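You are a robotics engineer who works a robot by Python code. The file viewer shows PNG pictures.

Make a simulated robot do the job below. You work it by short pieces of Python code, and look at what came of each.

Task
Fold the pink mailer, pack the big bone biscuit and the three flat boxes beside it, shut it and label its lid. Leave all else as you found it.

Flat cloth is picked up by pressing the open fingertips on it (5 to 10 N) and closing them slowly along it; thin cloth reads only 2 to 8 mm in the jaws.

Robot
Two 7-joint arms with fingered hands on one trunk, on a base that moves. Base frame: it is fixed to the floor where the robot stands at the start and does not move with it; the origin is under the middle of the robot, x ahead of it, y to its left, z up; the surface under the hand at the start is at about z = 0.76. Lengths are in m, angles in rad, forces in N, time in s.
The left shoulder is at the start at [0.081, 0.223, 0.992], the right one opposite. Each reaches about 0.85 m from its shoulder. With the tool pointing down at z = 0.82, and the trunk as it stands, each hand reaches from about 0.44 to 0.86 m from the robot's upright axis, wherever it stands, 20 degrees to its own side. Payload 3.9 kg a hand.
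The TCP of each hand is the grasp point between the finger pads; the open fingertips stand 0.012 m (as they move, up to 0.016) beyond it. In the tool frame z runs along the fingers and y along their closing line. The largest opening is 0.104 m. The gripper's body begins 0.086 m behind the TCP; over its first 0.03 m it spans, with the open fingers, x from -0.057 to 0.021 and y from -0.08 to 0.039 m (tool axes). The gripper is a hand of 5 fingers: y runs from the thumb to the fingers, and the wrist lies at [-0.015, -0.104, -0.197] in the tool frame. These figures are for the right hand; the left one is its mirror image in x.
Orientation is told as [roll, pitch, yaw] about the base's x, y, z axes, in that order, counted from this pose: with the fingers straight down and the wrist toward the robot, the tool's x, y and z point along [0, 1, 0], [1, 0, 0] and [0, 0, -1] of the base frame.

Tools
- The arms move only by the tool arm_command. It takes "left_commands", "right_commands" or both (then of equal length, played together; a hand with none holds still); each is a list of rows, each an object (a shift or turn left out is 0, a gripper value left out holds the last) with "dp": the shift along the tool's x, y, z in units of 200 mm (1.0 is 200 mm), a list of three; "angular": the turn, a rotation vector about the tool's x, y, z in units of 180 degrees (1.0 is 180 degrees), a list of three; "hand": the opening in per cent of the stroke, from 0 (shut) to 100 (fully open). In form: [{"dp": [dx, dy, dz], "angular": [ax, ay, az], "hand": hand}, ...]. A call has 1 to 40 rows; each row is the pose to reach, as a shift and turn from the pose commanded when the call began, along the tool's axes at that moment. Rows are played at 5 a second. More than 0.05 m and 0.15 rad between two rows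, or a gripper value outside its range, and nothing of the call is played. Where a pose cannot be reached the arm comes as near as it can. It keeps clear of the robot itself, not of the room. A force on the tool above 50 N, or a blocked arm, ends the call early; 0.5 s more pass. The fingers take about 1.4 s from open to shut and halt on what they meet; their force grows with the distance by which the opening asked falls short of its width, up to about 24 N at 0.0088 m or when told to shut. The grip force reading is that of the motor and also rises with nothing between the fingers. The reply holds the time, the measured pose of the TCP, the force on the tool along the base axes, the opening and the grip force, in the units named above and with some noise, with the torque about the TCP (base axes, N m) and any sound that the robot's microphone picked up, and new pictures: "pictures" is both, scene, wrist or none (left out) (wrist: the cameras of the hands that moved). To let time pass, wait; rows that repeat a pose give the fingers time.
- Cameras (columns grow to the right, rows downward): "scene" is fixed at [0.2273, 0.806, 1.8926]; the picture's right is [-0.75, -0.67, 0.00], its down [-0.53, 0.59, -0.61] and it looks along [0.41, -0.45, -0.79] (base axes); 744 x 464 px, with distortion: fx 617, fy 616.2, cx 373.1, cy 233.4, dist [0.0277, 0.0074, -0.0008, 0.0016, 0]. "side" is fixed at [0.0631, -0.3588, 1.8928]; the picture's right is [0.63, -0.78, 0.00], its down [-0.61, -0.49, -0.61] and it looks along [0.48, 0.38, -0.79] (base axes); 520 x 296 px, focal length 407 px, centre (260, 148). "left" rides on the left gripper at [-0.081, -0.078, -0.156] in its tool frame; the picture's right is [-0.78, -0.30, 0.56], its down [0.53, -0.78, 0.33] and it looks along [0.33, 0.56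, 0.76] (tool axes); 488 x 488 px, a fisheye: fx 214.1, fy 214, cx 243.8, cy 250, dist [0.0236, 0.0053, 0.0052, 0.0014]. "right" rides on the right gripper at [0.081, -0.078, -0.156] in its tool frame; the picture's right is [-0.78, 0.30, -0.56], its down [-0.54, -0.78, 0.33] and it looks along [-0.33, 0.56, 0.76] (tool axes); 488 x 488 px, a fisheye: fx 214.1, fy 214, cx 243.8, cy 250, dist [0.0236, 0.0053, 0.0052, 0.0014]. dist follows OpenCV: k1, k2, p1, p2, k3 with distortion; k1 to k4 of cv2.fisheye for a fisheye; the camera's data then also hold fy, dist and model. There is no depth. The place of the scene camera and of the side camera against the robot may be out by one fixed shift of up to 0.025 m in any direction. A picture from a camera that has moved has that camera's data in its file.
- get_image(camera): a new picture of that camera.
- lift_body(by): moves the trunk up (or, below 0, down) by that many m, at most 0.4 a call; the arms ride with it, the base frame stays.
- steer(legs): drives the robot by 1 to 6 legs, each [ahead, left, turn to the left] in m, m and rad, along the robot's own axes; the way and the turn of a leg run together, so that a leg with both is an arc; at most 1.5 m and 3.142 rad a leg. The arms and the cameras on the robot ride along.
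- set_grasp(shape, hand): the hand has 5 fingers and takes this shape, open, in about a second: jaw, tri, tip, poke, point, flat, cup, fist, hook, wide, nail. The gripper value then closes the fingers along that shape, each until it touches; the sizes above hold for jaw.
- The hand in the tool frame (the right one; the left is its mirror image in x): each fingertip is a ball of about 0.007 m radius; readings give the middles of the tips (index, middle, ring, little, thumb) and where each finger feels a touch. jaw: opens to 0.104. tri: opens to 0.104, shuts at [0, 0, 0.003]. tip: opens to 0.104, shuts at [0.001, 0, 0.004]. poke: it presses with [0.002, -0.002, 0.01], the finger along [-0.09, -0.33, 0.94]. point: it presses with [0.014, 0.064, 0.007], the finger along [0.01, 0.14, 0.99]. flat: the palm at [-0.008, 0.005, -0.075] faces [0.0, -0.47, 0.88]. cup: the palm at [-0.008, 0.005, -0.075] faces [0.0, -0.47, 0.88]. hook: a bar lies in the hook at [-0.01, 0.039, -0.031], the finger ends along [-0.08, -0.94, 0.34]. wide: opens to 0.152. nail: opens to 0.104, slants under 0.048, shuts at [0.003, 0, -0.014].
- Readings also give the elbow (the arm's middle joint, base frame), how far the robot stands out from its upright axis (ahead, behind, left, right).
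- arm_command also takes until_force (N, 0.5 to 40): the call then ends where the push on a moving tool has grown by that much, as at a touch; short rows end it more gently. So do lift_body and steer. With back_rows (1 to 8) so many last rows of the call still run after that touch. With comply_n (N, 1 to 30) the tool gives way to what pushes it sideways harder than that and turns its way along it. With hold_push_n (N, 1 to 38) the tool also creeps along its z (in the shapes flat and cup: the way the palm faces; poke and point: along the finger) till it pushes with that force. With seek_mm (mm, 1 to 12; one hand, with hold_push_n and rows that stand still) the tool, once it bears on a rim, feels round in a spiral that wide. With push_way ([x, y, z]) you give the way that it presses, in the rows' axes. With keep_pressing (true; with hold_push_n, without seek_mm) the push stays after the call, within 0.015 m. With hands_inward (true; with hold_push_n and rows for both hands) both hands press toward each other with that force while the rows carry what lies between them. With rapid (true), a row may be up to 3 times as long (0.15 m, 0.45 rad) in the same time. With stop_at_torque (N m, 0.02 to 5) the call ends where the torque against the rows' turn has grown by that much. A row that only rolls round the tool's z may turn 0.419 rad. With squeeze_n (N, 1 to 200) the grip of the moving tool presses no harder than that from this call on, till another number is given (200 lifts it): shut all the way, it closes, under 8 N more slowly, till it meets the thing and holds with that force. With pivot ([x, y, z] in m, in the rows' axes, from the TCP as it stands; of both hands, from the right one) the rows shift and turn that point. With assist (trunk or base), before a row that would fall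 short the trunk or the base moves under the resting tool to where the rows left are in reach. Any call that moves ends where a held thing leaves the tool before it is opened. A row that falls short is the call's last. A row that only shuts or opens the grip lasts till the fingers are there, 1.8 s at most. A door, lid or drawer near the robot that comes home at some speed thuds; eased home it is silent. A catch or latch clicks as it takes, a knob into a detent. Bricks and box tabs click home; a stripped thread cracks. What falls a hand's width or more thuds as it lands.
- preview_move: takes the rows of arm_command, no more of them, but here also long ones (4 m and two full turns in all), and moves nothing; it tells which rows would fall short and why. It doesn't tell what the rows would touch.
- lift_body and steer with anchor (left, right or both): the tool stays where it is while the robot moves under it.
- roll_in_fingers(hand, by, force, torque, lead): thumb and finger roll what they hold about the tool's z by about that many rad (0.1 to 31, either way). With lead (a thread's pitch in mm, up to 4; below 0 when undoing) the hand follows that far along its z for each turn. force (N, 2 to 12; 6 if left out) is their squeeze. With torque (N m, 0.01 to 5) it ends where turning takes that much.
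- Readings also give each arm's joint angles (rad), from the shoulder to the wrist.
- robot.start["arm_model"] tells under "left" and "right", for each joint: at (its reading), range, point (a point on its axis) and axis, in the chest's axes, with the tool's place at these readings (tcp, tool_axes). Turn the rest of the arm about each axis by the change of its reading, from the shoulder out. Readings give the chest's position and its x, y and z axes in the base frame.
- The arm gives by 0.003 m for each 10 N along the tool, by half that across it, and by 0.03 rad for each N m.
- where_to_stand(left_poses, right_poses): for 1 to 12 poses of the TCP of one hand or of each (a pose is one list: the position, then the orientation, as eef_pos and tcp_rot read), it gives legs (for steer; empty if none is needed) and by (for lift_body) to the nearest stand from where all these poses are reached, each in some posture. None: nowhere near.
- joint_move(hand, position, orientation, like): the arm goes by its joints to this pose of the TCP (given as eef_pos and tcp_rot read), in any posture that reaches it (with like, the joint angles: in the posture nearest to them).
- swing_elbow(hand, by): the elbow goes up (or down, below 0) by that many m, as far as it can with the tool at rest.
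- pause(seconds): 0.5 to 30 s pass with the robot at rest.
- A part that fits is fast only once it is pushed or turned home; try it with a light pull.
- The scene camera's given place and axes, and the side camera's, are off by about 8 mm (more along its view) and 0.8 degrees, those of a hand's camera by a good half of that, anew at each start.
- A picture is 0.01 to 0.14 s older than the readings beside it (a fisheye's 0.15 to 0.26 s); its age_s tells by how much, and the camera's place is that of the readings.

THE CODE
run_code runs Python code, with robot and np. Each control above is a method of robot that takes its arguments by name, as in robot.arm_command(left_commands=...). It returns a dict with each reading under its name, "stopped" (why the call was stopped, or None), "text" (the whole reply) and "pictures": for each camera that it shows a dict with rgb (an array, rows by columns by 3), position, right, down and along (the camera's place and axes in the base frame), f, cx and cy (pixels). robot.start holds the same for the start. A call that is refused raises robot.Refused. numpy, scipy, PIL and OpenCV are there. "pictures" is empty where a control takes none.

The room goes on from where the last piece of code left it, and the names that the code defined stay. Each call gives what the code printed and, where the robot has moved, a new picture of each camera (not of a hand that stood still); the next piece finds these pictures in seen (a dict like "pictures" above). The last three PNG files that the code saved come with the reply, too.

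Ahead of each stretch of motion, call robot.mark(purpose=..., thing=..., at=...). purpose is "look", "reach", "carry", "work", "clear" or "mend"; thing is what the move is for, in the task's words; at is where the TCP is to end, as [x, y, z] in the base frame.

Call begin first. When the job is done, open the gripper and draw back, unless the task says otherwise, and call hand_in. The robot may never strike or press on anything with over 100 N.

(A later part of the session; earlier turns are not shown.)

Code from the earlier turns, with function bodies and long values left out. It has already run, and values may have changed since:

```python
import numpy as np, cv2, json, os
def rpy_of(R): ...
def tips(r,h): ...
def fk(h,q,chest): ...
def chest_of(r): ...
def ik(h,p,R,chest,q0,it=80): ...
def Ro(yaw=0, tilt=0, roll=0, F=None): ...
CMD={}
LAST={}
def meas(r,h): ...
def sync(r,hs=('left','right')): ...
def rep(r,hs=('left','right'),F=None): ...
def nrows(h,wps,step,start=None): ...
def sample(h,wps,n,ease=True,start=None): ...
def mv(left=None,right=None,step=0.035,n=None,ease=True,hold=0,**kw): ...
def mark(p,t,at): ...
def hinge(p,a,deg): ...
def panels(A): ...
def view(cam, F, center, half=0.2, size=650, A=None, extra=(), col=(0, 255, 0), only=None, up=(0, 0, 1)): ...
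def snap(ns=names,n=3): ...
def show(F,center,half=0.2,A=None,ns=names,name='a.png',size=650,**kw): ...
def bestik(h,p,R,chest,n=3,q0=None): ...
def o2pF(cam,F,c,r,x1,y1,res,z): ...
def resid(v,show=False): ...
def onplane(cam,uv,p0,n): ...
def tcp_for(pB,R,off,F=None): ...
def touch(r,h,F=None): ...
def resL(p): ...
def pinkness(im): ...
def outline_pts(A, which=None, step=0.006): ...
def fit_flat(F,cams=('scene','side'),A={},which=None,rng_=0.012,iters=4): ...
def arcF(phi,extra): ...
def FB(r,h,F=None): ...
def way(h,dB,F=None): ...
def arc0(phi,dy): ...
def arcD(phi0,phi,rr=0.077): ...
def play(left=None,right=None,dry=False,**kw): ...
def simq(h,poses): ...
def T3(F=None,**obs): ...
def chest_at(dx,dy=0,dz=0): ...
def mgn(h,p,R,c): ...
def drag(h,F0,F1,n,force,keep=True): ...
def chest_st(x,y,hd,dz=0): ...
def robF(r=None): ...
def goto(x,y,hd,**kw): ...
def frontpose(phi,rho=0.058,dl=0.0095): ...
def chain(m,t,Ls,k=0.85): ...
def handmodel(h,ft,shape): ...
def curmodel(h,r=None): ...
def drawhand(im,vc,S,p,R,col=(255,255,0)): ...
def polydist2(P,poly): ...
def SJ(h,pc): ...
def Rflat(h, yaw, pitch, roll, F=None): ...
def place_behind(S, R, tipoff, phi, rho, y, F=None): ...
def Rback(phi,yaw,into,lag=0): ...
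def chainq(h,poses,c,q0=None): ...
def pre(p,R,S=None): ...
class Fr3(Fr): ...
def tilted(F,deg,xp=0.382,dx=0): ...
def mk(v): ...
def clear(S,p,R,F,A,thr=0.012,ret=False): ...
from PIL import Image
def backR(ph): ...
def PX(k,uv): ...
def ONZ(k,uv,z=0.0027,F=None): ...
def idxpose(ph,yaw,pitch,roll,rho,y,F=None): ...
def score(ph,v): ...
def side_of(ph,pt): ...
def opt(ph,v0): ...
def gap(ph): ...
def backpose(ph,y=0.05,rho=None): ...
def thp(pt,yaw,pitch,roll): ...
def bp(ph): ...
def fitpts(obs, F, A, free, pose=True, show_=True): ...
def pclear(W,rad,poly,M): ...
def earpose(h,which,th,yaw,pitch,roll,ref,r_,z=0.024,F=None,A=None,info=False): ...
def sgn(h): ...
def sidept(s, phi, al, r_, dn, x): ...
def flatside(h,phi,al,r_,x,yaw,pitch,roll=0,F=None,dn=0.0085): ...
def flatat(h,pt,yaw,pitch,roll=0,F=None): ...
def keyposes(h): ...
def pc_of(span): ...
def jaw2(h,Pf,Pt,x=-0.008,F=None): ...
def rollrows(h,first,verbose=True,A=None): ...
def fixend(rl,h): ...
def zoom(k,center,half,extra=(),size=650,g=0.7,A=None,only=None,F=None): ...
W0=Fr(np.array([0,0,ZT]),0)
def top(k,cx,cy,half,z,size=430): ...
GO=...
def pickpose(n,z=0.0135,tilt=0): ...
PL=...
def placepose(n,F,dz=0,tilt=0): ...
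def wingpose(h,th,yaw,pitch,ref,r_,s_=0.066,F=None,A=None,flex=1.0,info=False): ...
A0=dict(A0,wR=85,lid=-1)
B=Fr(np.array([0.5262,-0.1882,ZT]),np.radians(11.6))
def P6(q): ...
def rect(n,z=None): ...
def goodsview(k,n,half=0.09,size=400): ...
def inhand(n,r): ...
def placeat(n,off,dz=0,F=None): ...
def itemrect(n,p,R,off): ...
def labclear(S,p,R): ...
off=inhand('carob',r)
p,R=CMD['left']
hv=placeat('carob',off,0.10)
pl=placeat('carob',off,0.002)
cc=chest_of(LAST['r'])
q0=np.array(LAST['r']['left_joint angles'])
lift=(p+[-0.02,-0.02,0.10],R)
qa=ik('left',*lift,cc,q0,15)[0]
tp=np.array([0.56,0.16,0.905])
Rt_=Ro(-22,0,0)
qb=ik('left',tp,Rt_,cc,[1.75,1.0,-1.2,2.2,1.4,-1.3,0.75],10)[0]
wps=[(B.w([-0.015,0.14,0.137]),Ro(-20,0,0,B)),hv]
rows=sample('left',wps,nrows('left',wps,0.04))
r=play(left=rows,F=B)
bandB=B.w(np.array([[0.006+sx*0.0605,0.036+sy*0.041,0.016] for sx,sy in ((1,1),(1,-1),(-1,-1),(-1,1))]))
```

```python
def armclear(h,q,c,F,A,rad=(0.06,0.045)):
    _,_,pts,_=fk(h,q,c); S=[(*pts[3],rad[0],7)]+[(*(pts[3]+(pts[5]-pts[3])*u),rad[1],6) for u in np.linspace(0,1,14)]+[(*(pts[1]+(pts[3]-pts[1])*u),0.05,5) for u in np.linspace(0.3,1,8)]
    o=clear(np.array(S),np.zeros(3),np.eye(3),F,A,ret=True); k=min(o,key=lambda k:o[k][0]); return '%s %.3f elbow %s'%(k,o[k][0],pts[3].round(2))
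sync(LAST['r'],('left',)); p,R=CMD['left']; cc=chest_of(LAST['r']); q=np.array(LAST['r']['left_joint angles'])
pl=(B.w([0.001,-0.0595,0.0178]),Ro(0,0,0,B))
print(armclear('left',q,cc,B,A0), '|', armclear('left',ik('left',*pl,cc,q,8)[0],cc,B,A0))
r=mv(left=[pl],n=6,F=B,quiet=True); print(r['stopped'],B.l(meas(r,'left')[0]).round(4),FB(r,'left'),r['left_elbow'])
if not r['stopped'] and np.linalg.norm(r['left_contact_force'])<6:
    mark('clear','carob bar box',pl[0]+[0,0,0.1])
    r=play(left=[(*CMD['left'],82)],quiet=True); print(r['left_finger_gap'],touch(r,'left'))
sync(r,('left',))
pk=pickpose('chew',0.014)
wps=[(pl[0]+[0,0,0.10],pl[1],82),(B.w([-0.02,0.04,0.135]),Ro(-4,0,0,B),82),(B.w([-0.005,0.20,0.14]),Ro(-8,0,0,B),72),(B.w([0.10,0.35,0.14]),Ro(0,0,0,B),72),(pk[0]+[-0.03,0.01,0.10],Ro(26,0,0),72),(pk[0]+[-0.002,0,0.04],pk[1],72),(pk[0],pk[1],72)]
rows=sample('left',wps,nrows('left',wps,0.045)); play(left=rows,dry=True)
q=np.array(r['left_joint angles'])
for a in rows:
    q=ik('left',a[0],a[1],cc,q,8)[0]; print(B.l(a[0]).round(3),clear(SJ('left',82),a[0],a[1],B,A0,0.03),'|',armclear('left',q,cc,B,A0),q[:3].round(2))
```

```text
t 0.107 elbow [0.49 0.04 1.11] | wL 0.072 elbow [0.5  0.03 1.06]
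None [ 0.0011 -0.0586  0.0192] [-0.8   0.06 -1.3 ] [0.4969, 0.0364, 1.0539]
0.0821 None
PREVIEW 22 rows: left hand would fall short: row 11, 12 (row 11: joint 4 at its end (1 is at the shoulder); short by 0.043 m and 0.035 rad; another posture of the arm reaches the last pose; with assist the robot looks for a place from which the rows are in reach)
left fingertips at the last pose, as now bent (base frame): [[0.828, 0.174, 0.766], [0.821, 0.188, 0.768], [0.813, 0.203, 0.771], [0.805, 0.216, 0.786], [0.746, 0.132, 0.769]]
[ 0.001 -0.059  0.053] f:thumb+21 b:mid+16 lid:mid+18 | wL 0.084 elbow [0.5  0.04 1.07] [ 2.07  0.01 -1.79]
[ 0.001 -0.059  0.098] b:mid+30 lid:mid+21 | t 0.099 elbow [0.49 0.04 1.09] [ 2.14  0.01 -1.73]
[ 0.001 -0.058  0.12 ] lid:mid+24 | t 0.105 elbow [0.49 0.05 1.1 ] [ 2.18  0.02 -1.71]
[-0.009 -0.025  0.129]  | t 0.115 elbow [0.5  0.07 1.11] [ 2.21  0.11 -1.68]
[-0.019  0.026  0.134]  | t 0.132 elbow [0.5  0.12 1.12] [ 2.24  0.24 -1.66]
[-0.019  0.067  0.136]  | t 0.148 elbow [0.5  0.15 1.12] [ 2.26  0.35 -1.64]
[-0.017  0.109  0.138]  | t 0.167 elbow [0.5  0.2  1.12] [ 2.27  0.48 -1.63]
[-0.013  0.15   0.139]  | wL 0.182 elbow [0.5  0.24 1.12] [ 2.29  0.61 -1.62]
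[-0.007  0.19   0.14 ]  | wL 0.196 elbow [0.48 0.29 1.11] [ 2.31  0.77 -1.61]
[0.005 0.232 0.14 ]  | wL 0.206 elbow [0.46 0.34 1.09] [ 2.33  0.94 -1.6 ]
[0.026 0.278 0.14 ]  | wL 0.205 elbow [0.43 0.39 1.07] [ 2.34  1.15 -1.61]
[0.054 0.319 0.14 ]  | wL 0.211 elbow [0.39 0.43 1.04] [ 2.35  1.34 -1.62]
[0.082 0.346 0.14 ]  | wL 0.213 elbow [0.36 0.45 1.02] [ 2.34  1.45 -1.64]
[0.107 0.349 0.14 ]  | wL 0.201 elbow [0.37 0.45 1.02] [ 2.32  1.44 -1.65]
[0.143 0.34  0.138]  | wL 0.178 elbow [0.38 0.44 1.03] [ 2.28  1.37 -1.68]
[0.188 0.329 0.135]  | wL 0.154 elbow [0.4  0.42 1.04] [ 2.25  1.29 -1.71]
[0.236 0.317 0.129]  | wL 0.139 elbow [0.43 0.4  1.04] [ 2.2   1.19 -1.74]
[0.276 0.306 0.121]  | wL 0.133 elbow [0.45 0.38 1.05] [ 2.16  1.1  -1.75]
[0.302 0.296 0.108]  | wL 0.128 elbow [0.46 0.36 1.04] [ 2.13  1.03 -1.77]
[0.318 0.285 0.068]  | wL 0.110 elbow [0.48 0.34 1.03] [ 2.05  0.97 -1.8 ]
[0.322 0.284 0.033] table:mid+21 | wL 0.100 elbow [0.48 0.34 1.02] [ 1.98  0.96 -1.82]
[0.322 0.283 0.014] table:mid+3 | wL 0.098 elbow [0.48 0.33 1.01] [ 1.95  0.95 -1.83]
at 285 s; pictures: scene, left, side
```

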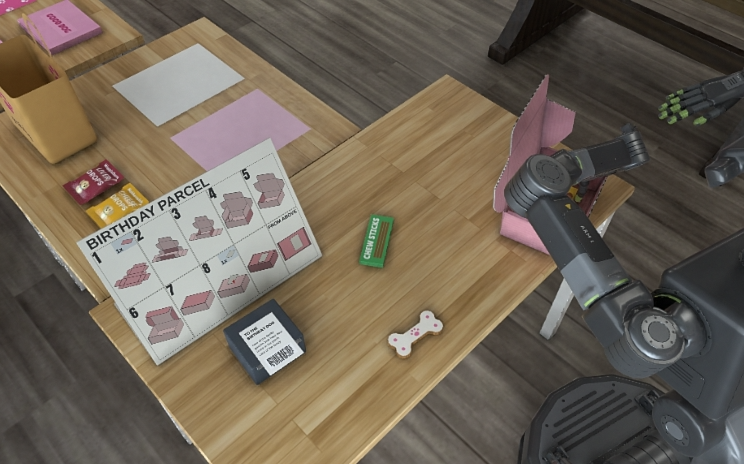

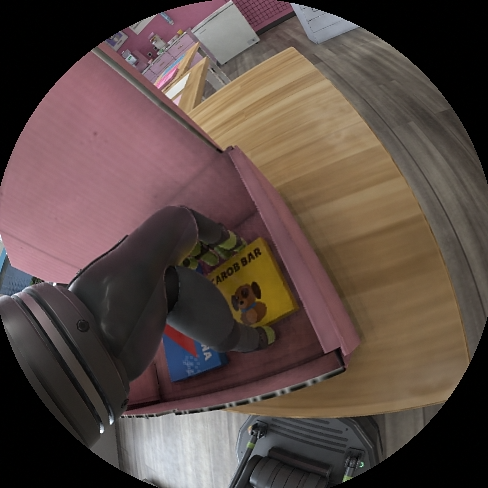

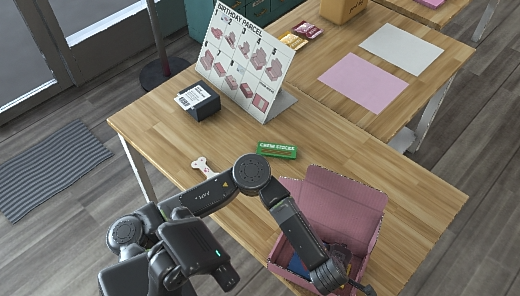

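```python
wps=[(pl[0]+[0,0,0.10],pl[1],82),(B.w([-0.016,0.04,0.135]),Ro(-10,0,0,B),82),(B.w([0.005,0.19,0.135]),Ro(-30,0,0,B),72),(B.w([0.10,0.305,0.125]),Ro(-26,0,0,B),72),(pk[0]+[-0.05,0.0,0.09],Ro(18,0,0),72),(pk[0]+[-0.002,0,0.04],pk[1],72),(pk[0],pk[1],72)]
rows=sample('left',wps,nrows('left',wps,0.042)); play(left=rows,dry=True)
q=np.array(LAST['r']['left_joint angles'])
for a in rows[3:]:
    q=ik('left',a[0],a[1],cc,q,8)[0]; print(B.l(a[0]).round(3),clear(SJ('left',82),a[0],a[1],B,A0,0.04),'|',armclear('left',q,cc,B,A0),q[:4].round(2))
```

```text
PREVIEW 22 rows: every row is in reach
left fingertips at the last pose, as now bent (base frame): [[0.828, 0.174, 0.766], [0.821, 0.188, 0.768], [0.813, 0.203, 0.771], [0.805, 0.216, 0.786], [0.746, 0.132, 0.769]]
[-0.005 -0.038  0.127] lid:mid+30 | t 0.111 elbow [0.49 0.07 1.11] [ 2.2   0.09 -1.69  1.66]
[-0.014  0.008  0.133] lid:mid+39 | t 0.127 elbow [0.5  0.11 1.12] [ 2.23  0.22 -1.67  1.87]
[-0.015  0.05   0.135]  | t 0.142 elbow [0.5  0.15 1.12] [ 2.25  0.35 -1.65  2.04]
[-0.011  0.087  0.135] lid:ring+36 wL:lit+38 | t 0.158 elbow [0.5  0.2  1.12] [ 2.26  0.49 -1.64  2.19]
[-0.006  0.125  0.135] lid:mid+33 wL:ring+30 | wL 0.171 elbow [0.5  0.25 1.11] [ 2.27  0.65 -1.63  2.31]
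[-0.     0.163  0.135] wL:lit+23 | wL 0.182 elbow [0.48 0.3  1.1 ] [ 2.28  0.82 -1.62  2.41]
[0.007 0.198 0.135] wL:ring+20 | wL 0.189 elbow [0.46 0.35 1.08] [ 2.28  0.99 -1.61  2.48]
[0.024 0.236 0.134] wL:idx+27 | wL 0.192 elbow [0.43 0.39 1.06] [ 2.29  1.16 -1.61  2.5 ]
[0.051 0.271 0.131]  | wL 0.194 elbow [0.39 0.43 1.04] [ 2.28  1.33 -1.62  2.48]
[0.08  0.296 0.127]  | wL 0.194 elbow [0.37 0.45 1.02] [ 2.27  1.43 -1.64  2.42]
[0.107 0.306 0.124]  | wL 0.187 elbow [0.37 0.45 1.02] [ 2.25  1.44 -1.66  2.35]
[0.141 0.307 0.121]  | wL 0.169 elbow [0.38 0.44 1.02] [ 2.22  1.39 -1.68  2.25]
[0.181 0.305 0.118]  | wL 0.149 elbow [0.4  0.42 1.03] [ 2.2   1.32 -1.71  2.12]
[0.223 0.301 0.113]  | wL 0.134 elbow [0.42 0.41 1.03] [ 2.17  1.23 -1.73  1.96]
[0.261 0.296 0.107]  | wL 0.124 elbow [0.44 0.39 1.04] [ 2.14  1.14 -1.74  1.81]
[0.293 0.29  0.093]  | wL 0.116 elbow [0.46 0.36 1.04] [ 2.1   1.05 -1.76  1.66]
[0.319 0.284 0.062]  | wL 0.108 elbow [0.48 0.34 1.03] [ 2.03  0.97 -1.79  1.53]
[0.322 0.284 0.032] table:mid+21 | wL 0.100 elbow [0.48 0.34 1.02] [ 1.98  0.96 -1.81  1.51]
[0.322 0.283 0.014] table:mid+2 | wL 0.098 elbow [0.48 0.33 1.01] [ 1.95  0.95 -1.82  1.51]
at 285 s; pictures: scene, side
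```

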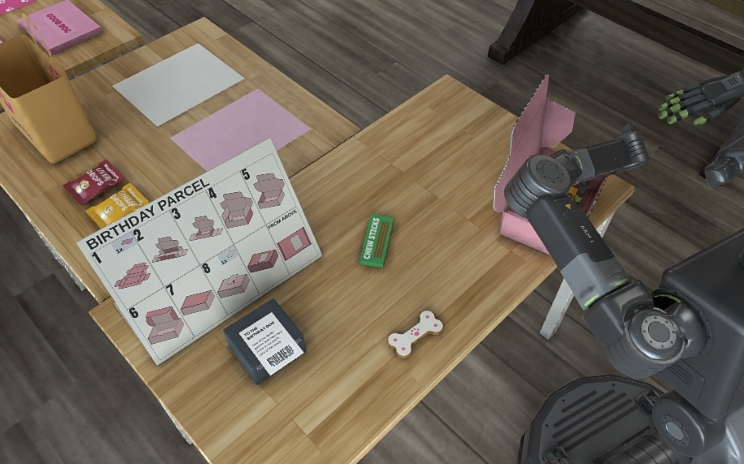

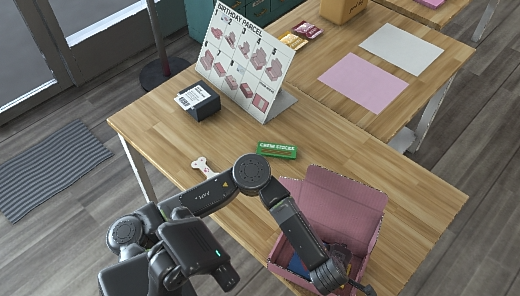

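```python
mark('reach','chew sticks box',pk[0])
r=play(left=rows); print(pk[0].round(4),tips(r,'left').round(4),r['left_elbow'])
snap()
Image.fromarray(np.hstack([goodsview(k,'chew',0.1,500) for k in ('left','scene','side')])).save('b.png')
show(B,[0.0,-0.0,0.05],{'scene':0.16,'side':0.16,'left':0.16,'right':0.16},A=A0,only=['base','wR','b','f','oL','oR','wL','lid'])
```

```text
t 289.8 stopped: None
  left w [0.7857 0.1535 0.7718]  rpy [ 0.   0.2 30.1] F [0.3, 0.6, 1.4] M [0.06, -0.05, -0.01] gap 0.0755 gf 0.1 q [1.902, 0.946, -1.799, 1.501, 0.983, -1.356, 1.538]
  right w [ 0.3675 -0.5222  0.8981]  rpy [ -0.1 -10.2  49.9] F [0.4, 0.1, -0.3] M [-0.02, -0.02, 0.01] gap 0.0958 gf 0.0 q [1.452, 1.415, -0.918, 1.648, 2.217, -1.395, -0.962]
   left_touch : [None, [0.0082, 0.0453, 0.0117], None, None, None]
   left joints allow a turn about the tool's z of : [2.269, -1.571]
[0.785  0.1543 0.774 ] [[0.8276 0.1708 0.7679]
 [0.8194 0.1862 0.7682]
 [0.8114 0.2006 0.7699]
 [0.8046 0.2136 0.7861]
 [0.7473 0.1312 0.7696]] [0.4785, 0.335, 1.0158]
at 290 s; pictures: scene, left, side, b.png, a.png
```

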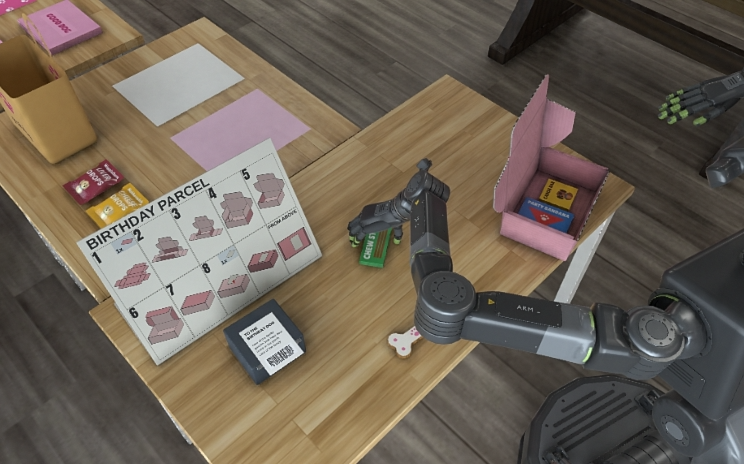

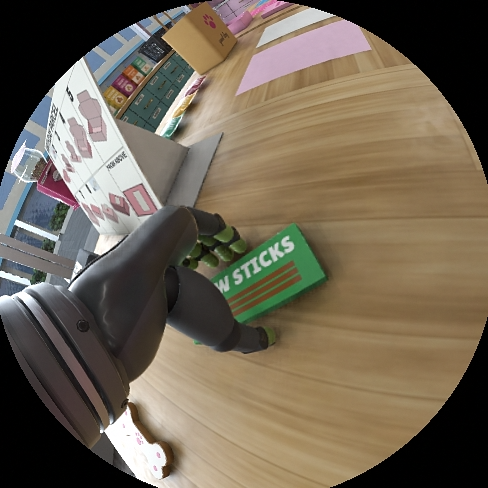

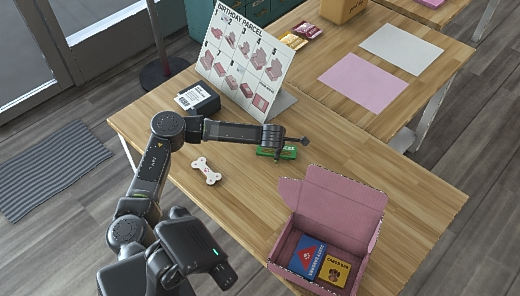

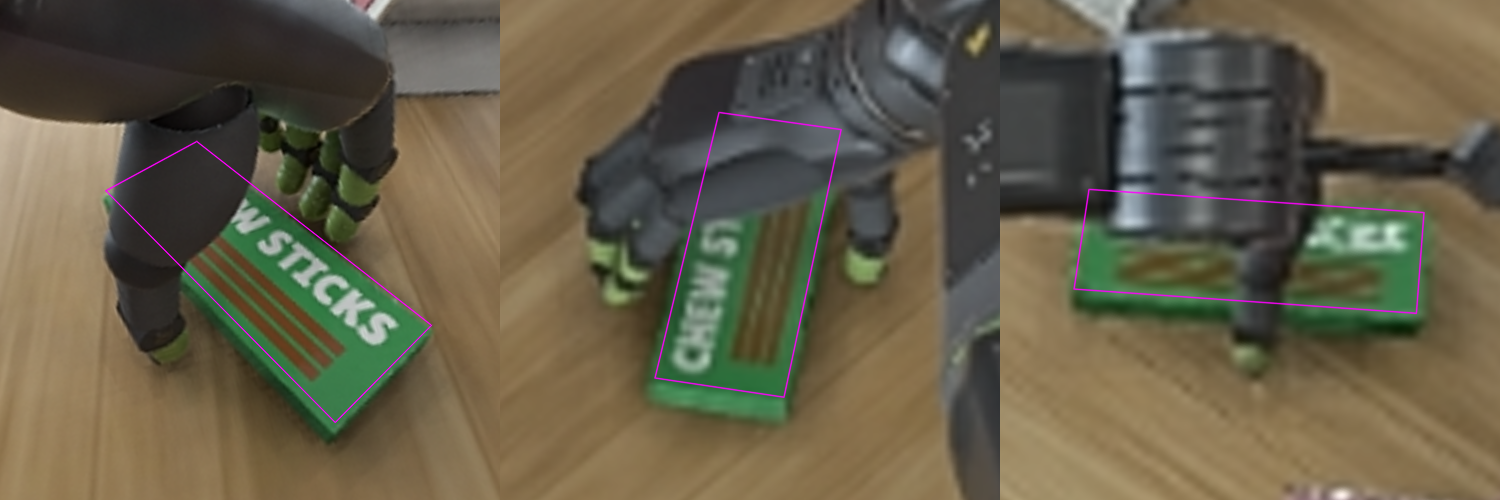

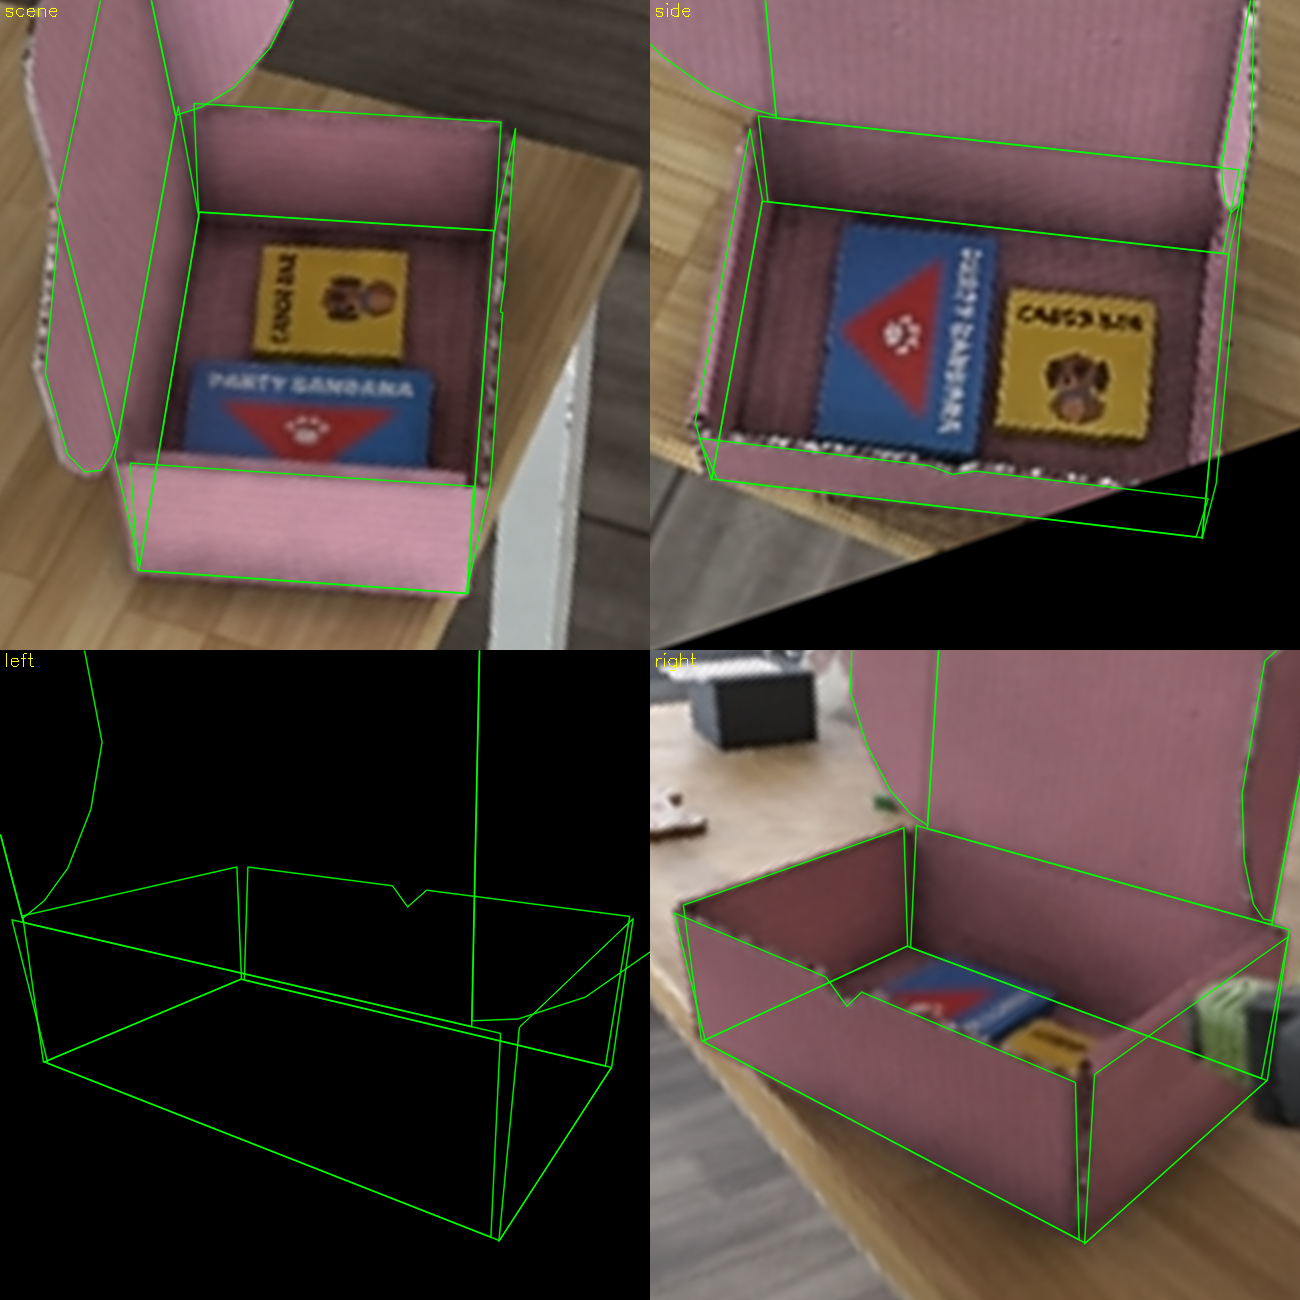

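```python
sync(LAST['r'],('left',)); p,R=CMD['left']
r=play(left=[(p+[0,0,0.002],R,0)],squeeze_n=12); print(touch(r,'left',W0))
off=inhand('chew',r); print(off)
def withitem(n,off,pc):
    a,b,h=GO[n][2]; a=max(a,0.05) if n!='bone' else 0.06
    pts=[(*(off+[sx*b/2,sy*a/2,-h/2]),h/2,0) for sx in np.linspace(-1,1,15) for sy in (-1,1)]
    return np.vstack([SJ('left',pc),np.array(pts)])
sync(r,('left',)); p,R=CMD['left']; PL['chew']=((0.004,-0.008),0,0.0135); hv=placeat('chew',off,0.085); pl=placeat('chew',off,0.002)
wps=[(p+[-0.002,0,0.04],R),(p+[-0.05,0.0,0.095],Ro(18,0,0)),(B.w([0.10,0.305,0.125]),Ro(-26,0,0,B)),(B.w([0.005,0.19,0.135]),Ro(-30,0,0,B)),(B.w([-0.008,0.06,0.132]),Ro(-12,0,0,B)),hv]
rows=sample('left',wps,nrows('left',wps,0.042)); play(left=rows+[pl],dry=True)
Sx=withitem('chew',off,55)
for a in rows[6:]+[pl]: print(B.l(a[0]).round(3),clear(Sx,a[0],a[1],B,A0,0.03))
```

```text
t 290.5 stopped: None
  left w [0.7842 0.154  0.7738]  rpy [-0.1  0.3 30.1] F [-0.6, -0.4, -0.6] M [0.0, 0.0, -0.02] gap 0.0611 gf 0.1 q [1.904, 0.948, -1.798, 1.504, 0.986, -1.358, 1.538]
  right w [ 0.3676 -0.5221  0.8982]  rpy [ -0.1 -10.2  49.9] F [-0.5, 0.7, 0.0] M [-0.01, 0.02, 0.01] gap 0.0958 gf 0.1 q [1.452, 1.415, -0.916, 1.649, 2.217, -1.395, -0.962]
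   left joints allow a turn about the tool's z of : [2.269, -1.571]
None
Traceback (most recent call last):
  File "code154", line 3, in <module>
    off=inhand('chew',r); print(off)
  File "code143", line 2, in inhand
    p,R=meas(r,'left'); (x,y),yw,_=GO[n]; t=[q for q in r['left_touch']]; fy=np.mean([q[1] for q in t[:3] if q is not None]);
                                                        ~^^^^^^^^^^^^^^
KeyError: 'left_touch'
at 291 s; pictures: scene, left, side
```

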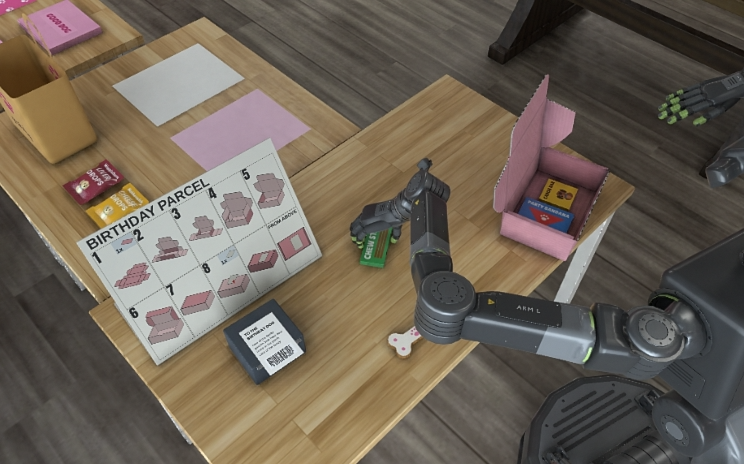

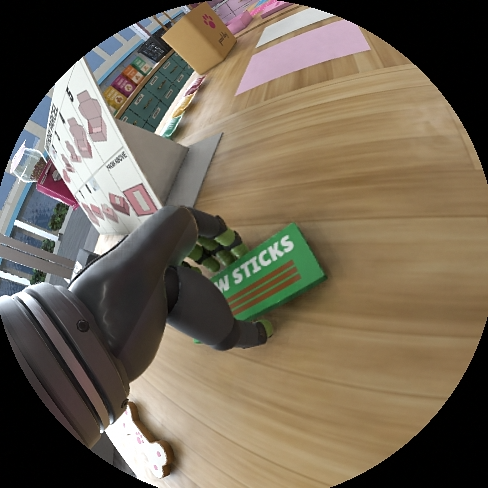

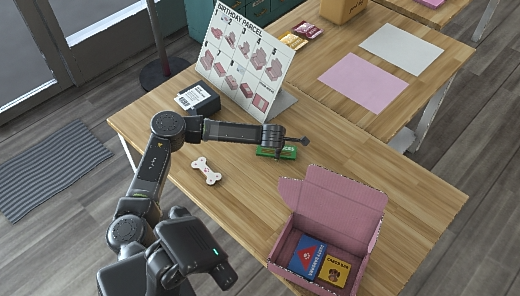

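```python
r=play(left=[(*CMD['left'],0)]*2,squeeze_n=12); print(touch(r,'left',W0))
off=inhand('chew',r); print(off)
def withitem(n,off,pc):
    a,b,h=GO[n][2]; a=max(a,0.05) if n!='bone' else 0.06
    pts=[(*(off+[sx*b/2,sy*a/2,-h/2]),h/2,0) for sx in np.linspace(-1,1,15) for sy in (-1,1)]
    return np.vstack([SJ('left',pc),np.array(pts)])
sync(r,('left',)); p,R=CMD['left']; PL['chew']=((0.004,-0.008),0,0.0135); hv=placeat('chew',off,0.085); pl=placeat('chew',off,0.002)
wps=[(p+[-0.002,0,0.04],R),(p+[-0.05,0.0,0.095],Ro(18,0,0)),(B.w([0.10,0.305,0.125]),Ro(-26,0,0,B)),(B.w([0.005,0.19,0.135]),Ro(-30,0,0,B)),(B.w([-0.008,0.06,0.132]),Ro(-12,0,0,B)),hv]
rows=sample('left',wps,nrows('left',wps,0.042)); play(left=rows+[pl],dry=True)
Sx=withitem('chew',off,55)
for a in rows[6:]+[pl]: print(B.l(a[0]).round(3),clear(Sx,a[0],a[1],B,A0,0.03))
```

```text
t 291.6 stopped: None
  left w [0.7844 0.1542 0.7738]  rpy [-0.1  0.3 30.1] F [0.9, -0.2, 1.1] M [-0.02, 0.05, -0.01] gap 0.0485 gf 12.2 q [1.904, 0.948, -1.798, 1.504, 0.984, -1.358, 1.538]
  right w [ 0.3676 -0.5221  0.8982]  rpy [ -0.1 -10.1  49.9] F [-0.4, 0.3, 0.4] M [0.01, 0.02, 0.03] gap 0.0958 gf 0.1 q [1.452, 1.415, -0.916, 1.649, 2.217, -1.395, -0.962]
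   left_mean force : [0.15, 0.28, 0.16]
   left_touch : [[-0.006, 0.0273, 0.0037], [0.0112, 0.0257, 0.0041], [0.0281, 0.027, -0.0005], None, [-0.0013, -0.0286, 0.0031]]
   right_mean force : [0.19, -0.1, -0.31]
   left joints allow a turn about the tool's z of : [2.269, -1.571]
[[0.811, 0.1627, 0.01], [0.801, 0.1768, 0.0095], [0.7936, 0.1921, 0.0141], None, [0.7603, 0.1387, 0.0108]]
[ 0.0058 -0.001   0.0138]
PREVIEW 19 rows: every row is in reach
left fingertips at the last pose, as now bent (base frame): [[0.565, -0.199, 0.786], [0.561, -0.183, 0.786], [0.558, -0.166, 0.79], [0.551, -0.153, 0.802], [0.5, -0.207, 0.787]]
[0.129 0.307 0.123] 
[0.098 0.305 0.125] 
[0.07  0.289 0.128] 
[0.041 0.259 0.132] 
[0.017 0.222 0.134] wL:mid+28
[0.004 0.185 0.135] wL:ring+28
[-0.002  0.148  0.135] 
[-0.006  0.109  0.134] 
[-0.008  0.07   0.132] 
[-0.006  0.034  0.128] 
[0.    0.003 0.12 ] 
[ 0.005 -0.014  0.115] lid:mid+27
[ 0.005 -0.014  0.032] base:idx+15 f:thumb+29 b:mid+17 lid:mid+21 table:idx+18
at 292 s; pictures: scene, left, side
```

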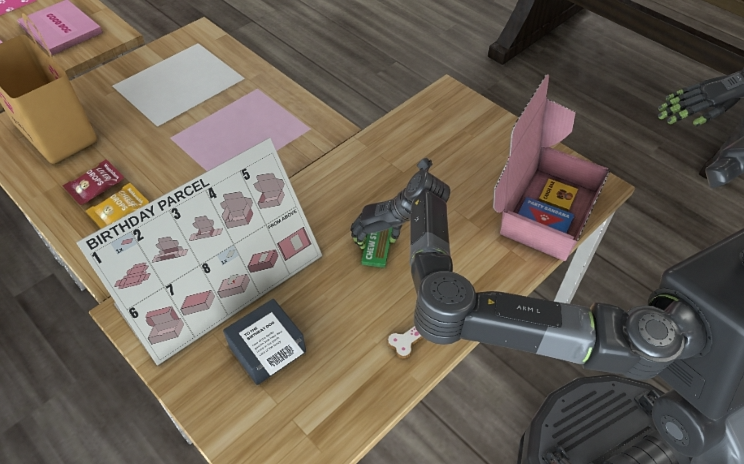

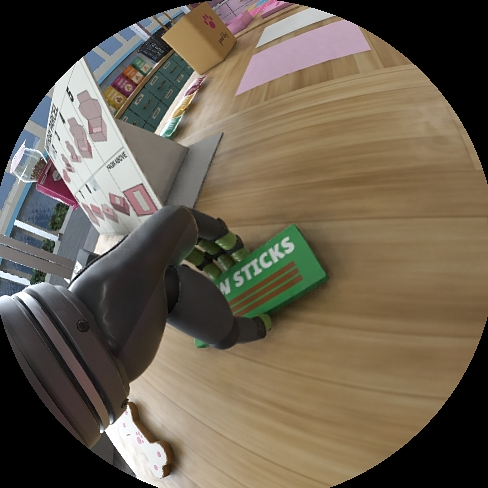

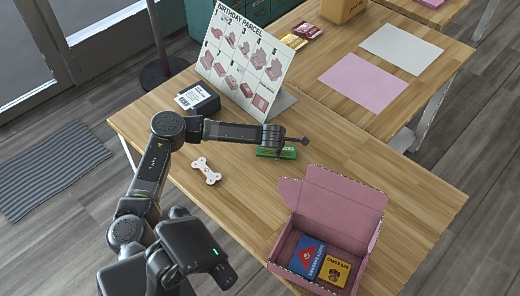

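```python
mark('carry','chew sticks box',pl[0])
r=play(left=rows,F=B,quiet=True); print(r['stopped'],B.l(meas(r,'left')[0]).round(4),r['left_finger_gap'],r['left_joint angles'])
if not r['stopped'] and r['left_finger_gap']>0.04:
    sync(r,('left',))
    r=mv(left=[pl],n=5,F=B,quiet=True); print(r['stopped'],B.l(meas(r,'left')[0]).round(4),FB(r,'left'),touch(r,'left'))
    snap()
    show(B,[0.0,-0.0,0.03],{'scene':0.16,'side':0.16,'left':0.12,'right':0.16},A=A0,only=['base','b','f','oL','oR'],extra=itemrect('chew',*meas(r,'left'),off))
```

```text
None [ 0.0049 -0.0115  0.1154] 0.0478 [2.164, 0.143, -1.71, 1.737, 1.332, -1.759, 2.075]
None [ 0.0027 -0.0144  0.0304] [ 0.74 -0.36 -1.8 ] [[0.0293, -0.0206, 0.0262], [0.0292, -0.0032, 0.0263], [0.0282, 0.0126, 0.0307], None, [-0.0263, -0.0151, 0.0278]]
at 298 s; pictures: scene, left, side, a.png
```

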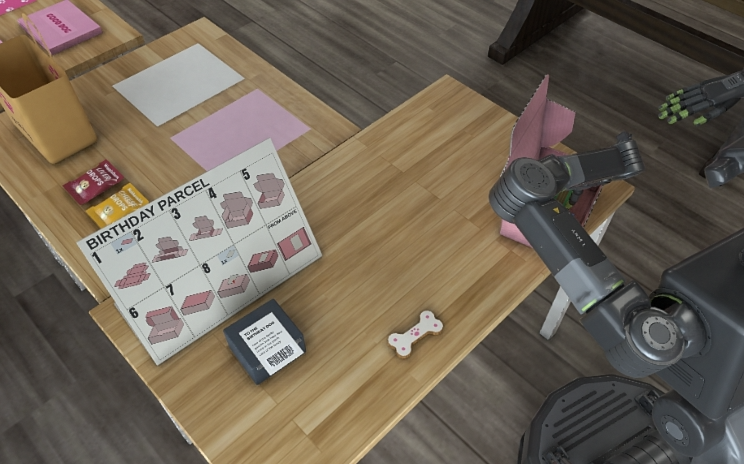

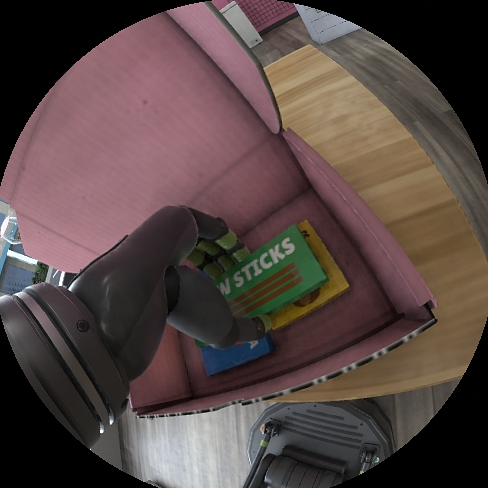

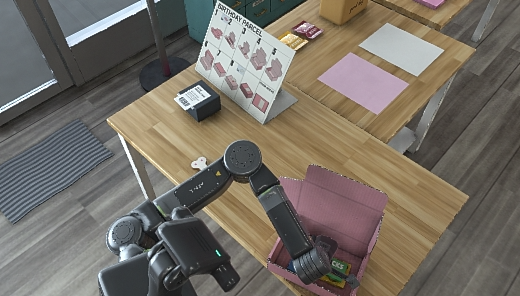

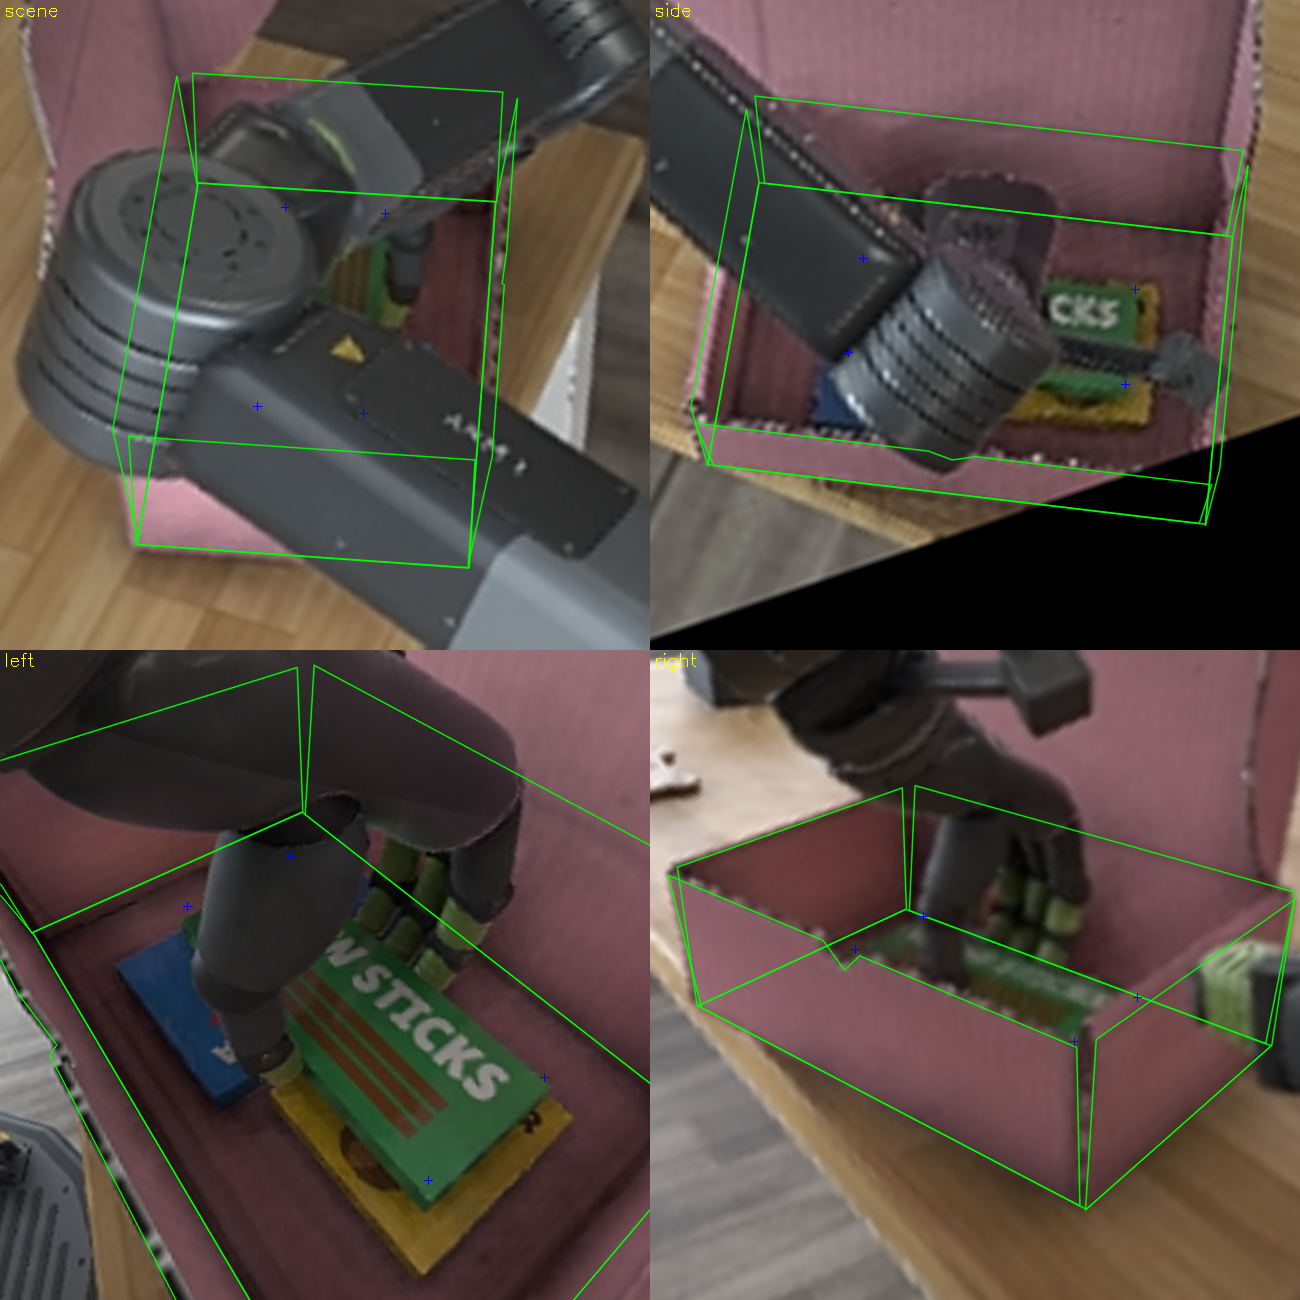

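```python
mark('clear','chew sticks box',pl[0]+[0,0,0.09])
sync(r,('left',)); r=play(left=[(*CMD['left'],66)],quiet=True); print(r['left_finger_gap'],touch(r,'left'))
sync(r,('left',)); p,R=CMD['left']
pk=pickpose('bone',0.0135); pk=(pk[0]-pk[1]@[0.002,0,0],pk[1])
wps=[(p+[0,0,0.085],R,66),(B.w([-0.008,0.06,0.132]),Ro(-12,0,0,B),66),(B.w([0.008,0.19,0.135]),Ro(-32,0,0,B),66),(B.w([0.09,0.31,0.12]),Ro(-30,0,0,B),66),(pk[0]+[0.005,-0.025,0.075],Ro(-13,0,0),66),(pk[0]+[0,0,0.035],pk[1],66),(pk[0],pk[1],66)]
rows=sample('left',wps,nrows('left',wps,0.042)); play(left=rows,dry=True)
q=np.array(LAST['r']['left_joint angles'])
for a in rows:
    q=ik('left',a[0],a[1],cc,q,8)[0]; print(B.l(a[0]).round(3),clear(SJ('left',66),a[0],a[1],B,A0,0.03),q[:4].round(2))
```

```text
0.0694 None
PREVIEW 18 rows: every row is in reach
left fingertips at the last pose, as now bent (base frame): [[0.599, 0.27, 0.769], [0.602, 0.287, 0.769], [0.606, 0.302, 0.773], [0.609, 0.317, 0.785], [0.517, 0.292, 0.77]]
[ 0.003 -0.014  0.062] f:thumb+29 b:mid+20 lid:mid+20 [ 2.11  0.13 -1.78  1.76]
[ 0.003 -0.014  0.103] lid:mid+25 [ 2.17  0.14 -1.73  1.74]
[ 0.002 -0.009  0.121] lid:mid+28 [ 2.2   0.17 -1.7   1.76]
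[-0.006  0.033  0.13 ]  [ 2.24  0.3  -1.68  1.96]
[-0.007  0.075  0.133]  [ 2.25  0.45 -1.66  2.13]
[-0.004  0.114  0.134]  [ 2.27  0.61 -1.65  2.27]
[0.001 0.152 0.135] wL:ring+27 [ 2.28  0.79 -1.63  2.38]
[0.008 0.19  0.135] wL:ring+21 [ 2.28  0.98 -1.62  2.46]
[0.024 0.223 0.134] wL:mid+21 [ 2.29  1.13 -1.62  2.48]
[0.049 0.254 0.13 ]  [ 2.27  1.28 -1.63  2.46]
[0.075 0.284 0.125]  [ 2.26  1.41 -1.65  2.42]
[0.093 0.317 0.119]  [ 2.25  1.53 -1.66  2.39]
[0.106 0.355 0.112]  [ 2.25  1.65 -1.66  2.36]
[0.117 0.394 0.104]  [ 2.24  1.77 -1.67  2.32]
[0.126 0.426 0.091]  [ 2.23  1.86 -1.68  2.29]
[0.127 0.452 0.063]  [ 2.2   1.95 -1.74  2.28]
[0.127 0.456 0.031] table:mid+20 [ 2.16  1.97 -1.83  2.28]
[0.127 0.456 0.013] table:mid+2 [ 2.15  1.98 -1.88  2.28]
at 299 s; pictures: scene, left, side
```

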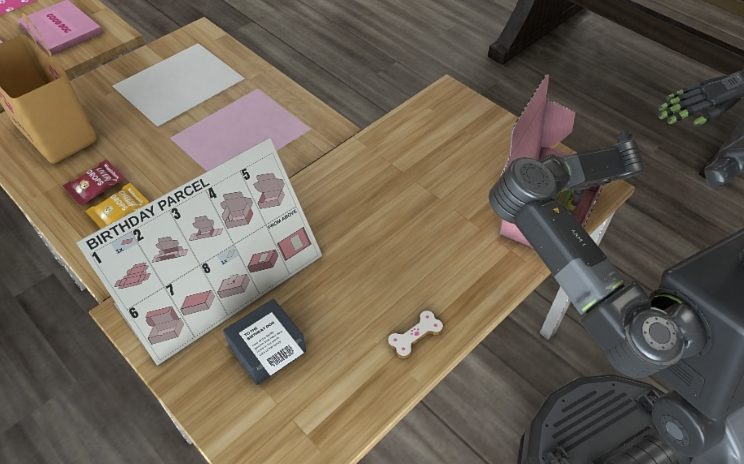

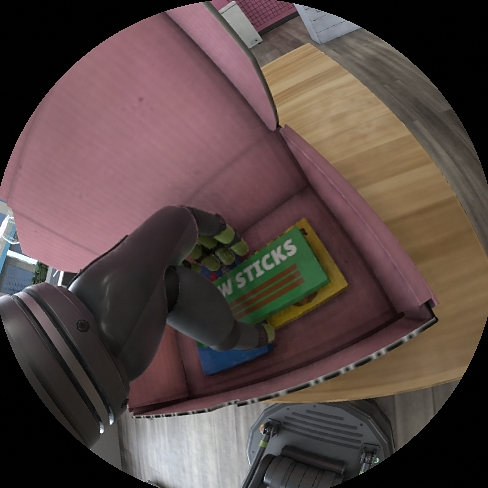

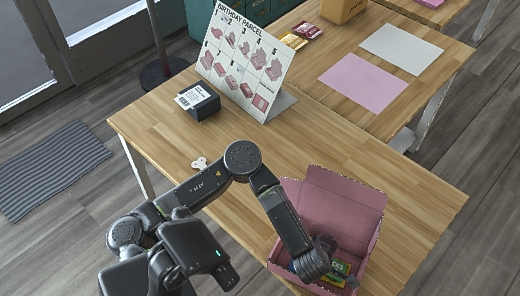

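```python
import inspect
for p,R,h in rows: print(np.round(B.l(p),3) if hasattr(B,'l') else p, np.round(np.degrees(rpy_of(R)),1),h)
d=play(left=rows,dry=True); print(d if isinstance(d,str) else (d.get('text') if d else None))
print([a for a in dir(B) if not a.startswith('_')])
```

```text
[ 0.003 -0.014  0.062] [ 0.  -0.1 11.7] 66
[ 0.003 -0.014  0.103] [ 0.  -0.1 11.7] 66
[ 0.002 -0.009  0.121] [ 0.  -0.   9.3] 66
[-0.006  0.033  0.13 ] [ 0.  -0.   3.3] 66
[-0.007  0.075  0.133] [ 0.   0.  -2.7] 66
[-0.004  0.114  0.134] [ 0.   0.  -8.6] 66
[0.001 0.152 0.135] [  0.    0.  -14.5] 66
[0.008 0.19  0.135] [  0.    0.  -20.4] 66
[0.024 0.223 0.134] [  0.    0.  -19.9] 66
[0.049 0.254 0.13 ] [  0.    0.  -19.3] 66
[0.075 0.284 0.125] [  0.    0.  -18.8] 66
[0.093 0.317 0.119] [  0.    0.  -18.1] 66
[0.106 0.355 0.112] [  0.    0.  -16.5] 66
[0.117 0.394 0.104] [  0.    0.  -14.9] 66
[0.126 0.426 0.091] [  0.    0.  -13.3] 66
[0.127 0.452 0.063] [  0.    0.  -11.4] 66
[0.127 0.456 0.031] [  0.    0.  -10.7] 66
[0.127 0.456 0.013] [  0.    0.  -10.7] 66
PREVIEW 18 rows: every row is in reach
left fingertips at the last pose, as now bent (base frame): [[0.599, 0.27, 0.769], [0.602, 0.287, 0.769], [0.606, 0.302, 0.773], [0.609, 0.317, 0.785], [0.517, 0.292, 0.77]]
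every row is in reach
left fingertips at the last pose, as now bent (base frame): [[0.599, 0.27, 0.769], [0.602, 0.287, 0.769], [0.606, 0.302, 0.773], [0.609, 0.317, 0.785], [0.517, 0.292, 0.77]]
['R', 'l', 'o', 'w', 'yaw']
at 299 s; pictures: scene, side
```

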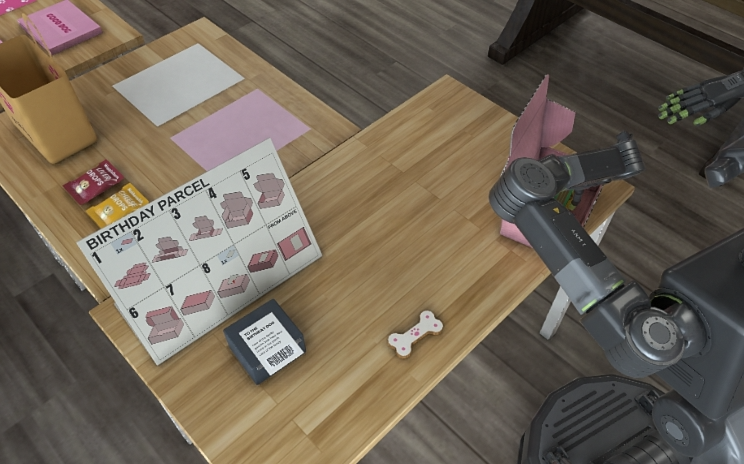

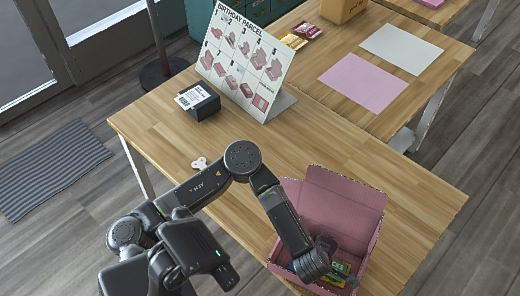

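```python
mark('reach','big bone biscuit',pk[0]); r=play(left=rows,until_force=None) if False else play(left=rows)
print(meas(r,'left')[0]-pk[0], r['left_joint angles'])
```

```text
t 304.0 stopped: None
  left w [0.5598 0.2823 0.7728]  rpy [  0.1  -0.1 -10.7] F [0.9, -0.3, 0.2] M [0.01, 0.01, 0.02] gap 0.0698 gf 0.1 q [2.091, 1.965, -1.84, 2.29, 1.145, -1.059, 0.576]
  right w [ 0.3666 -0.5221  0.8996]  rpy [ -0.1 -10.1  49.9] F [0.2, 0.3, 1.1] M [-0.01, -0.02, 0.03] gap 0.0958 gf 0.0 q [1.525, 1.422, -0.96, 1.651, 2.227, -1.407, -0.949]
   left joints allow a turn about the tool's z of : [3.665, -2.094]
[ 0.0013 -0.0013 -0.0007] [2.091, 1.965, -1.84, 2.29, 1.145, -1.059, 0.576]
at 304 s; pictures: scene, left, side
```

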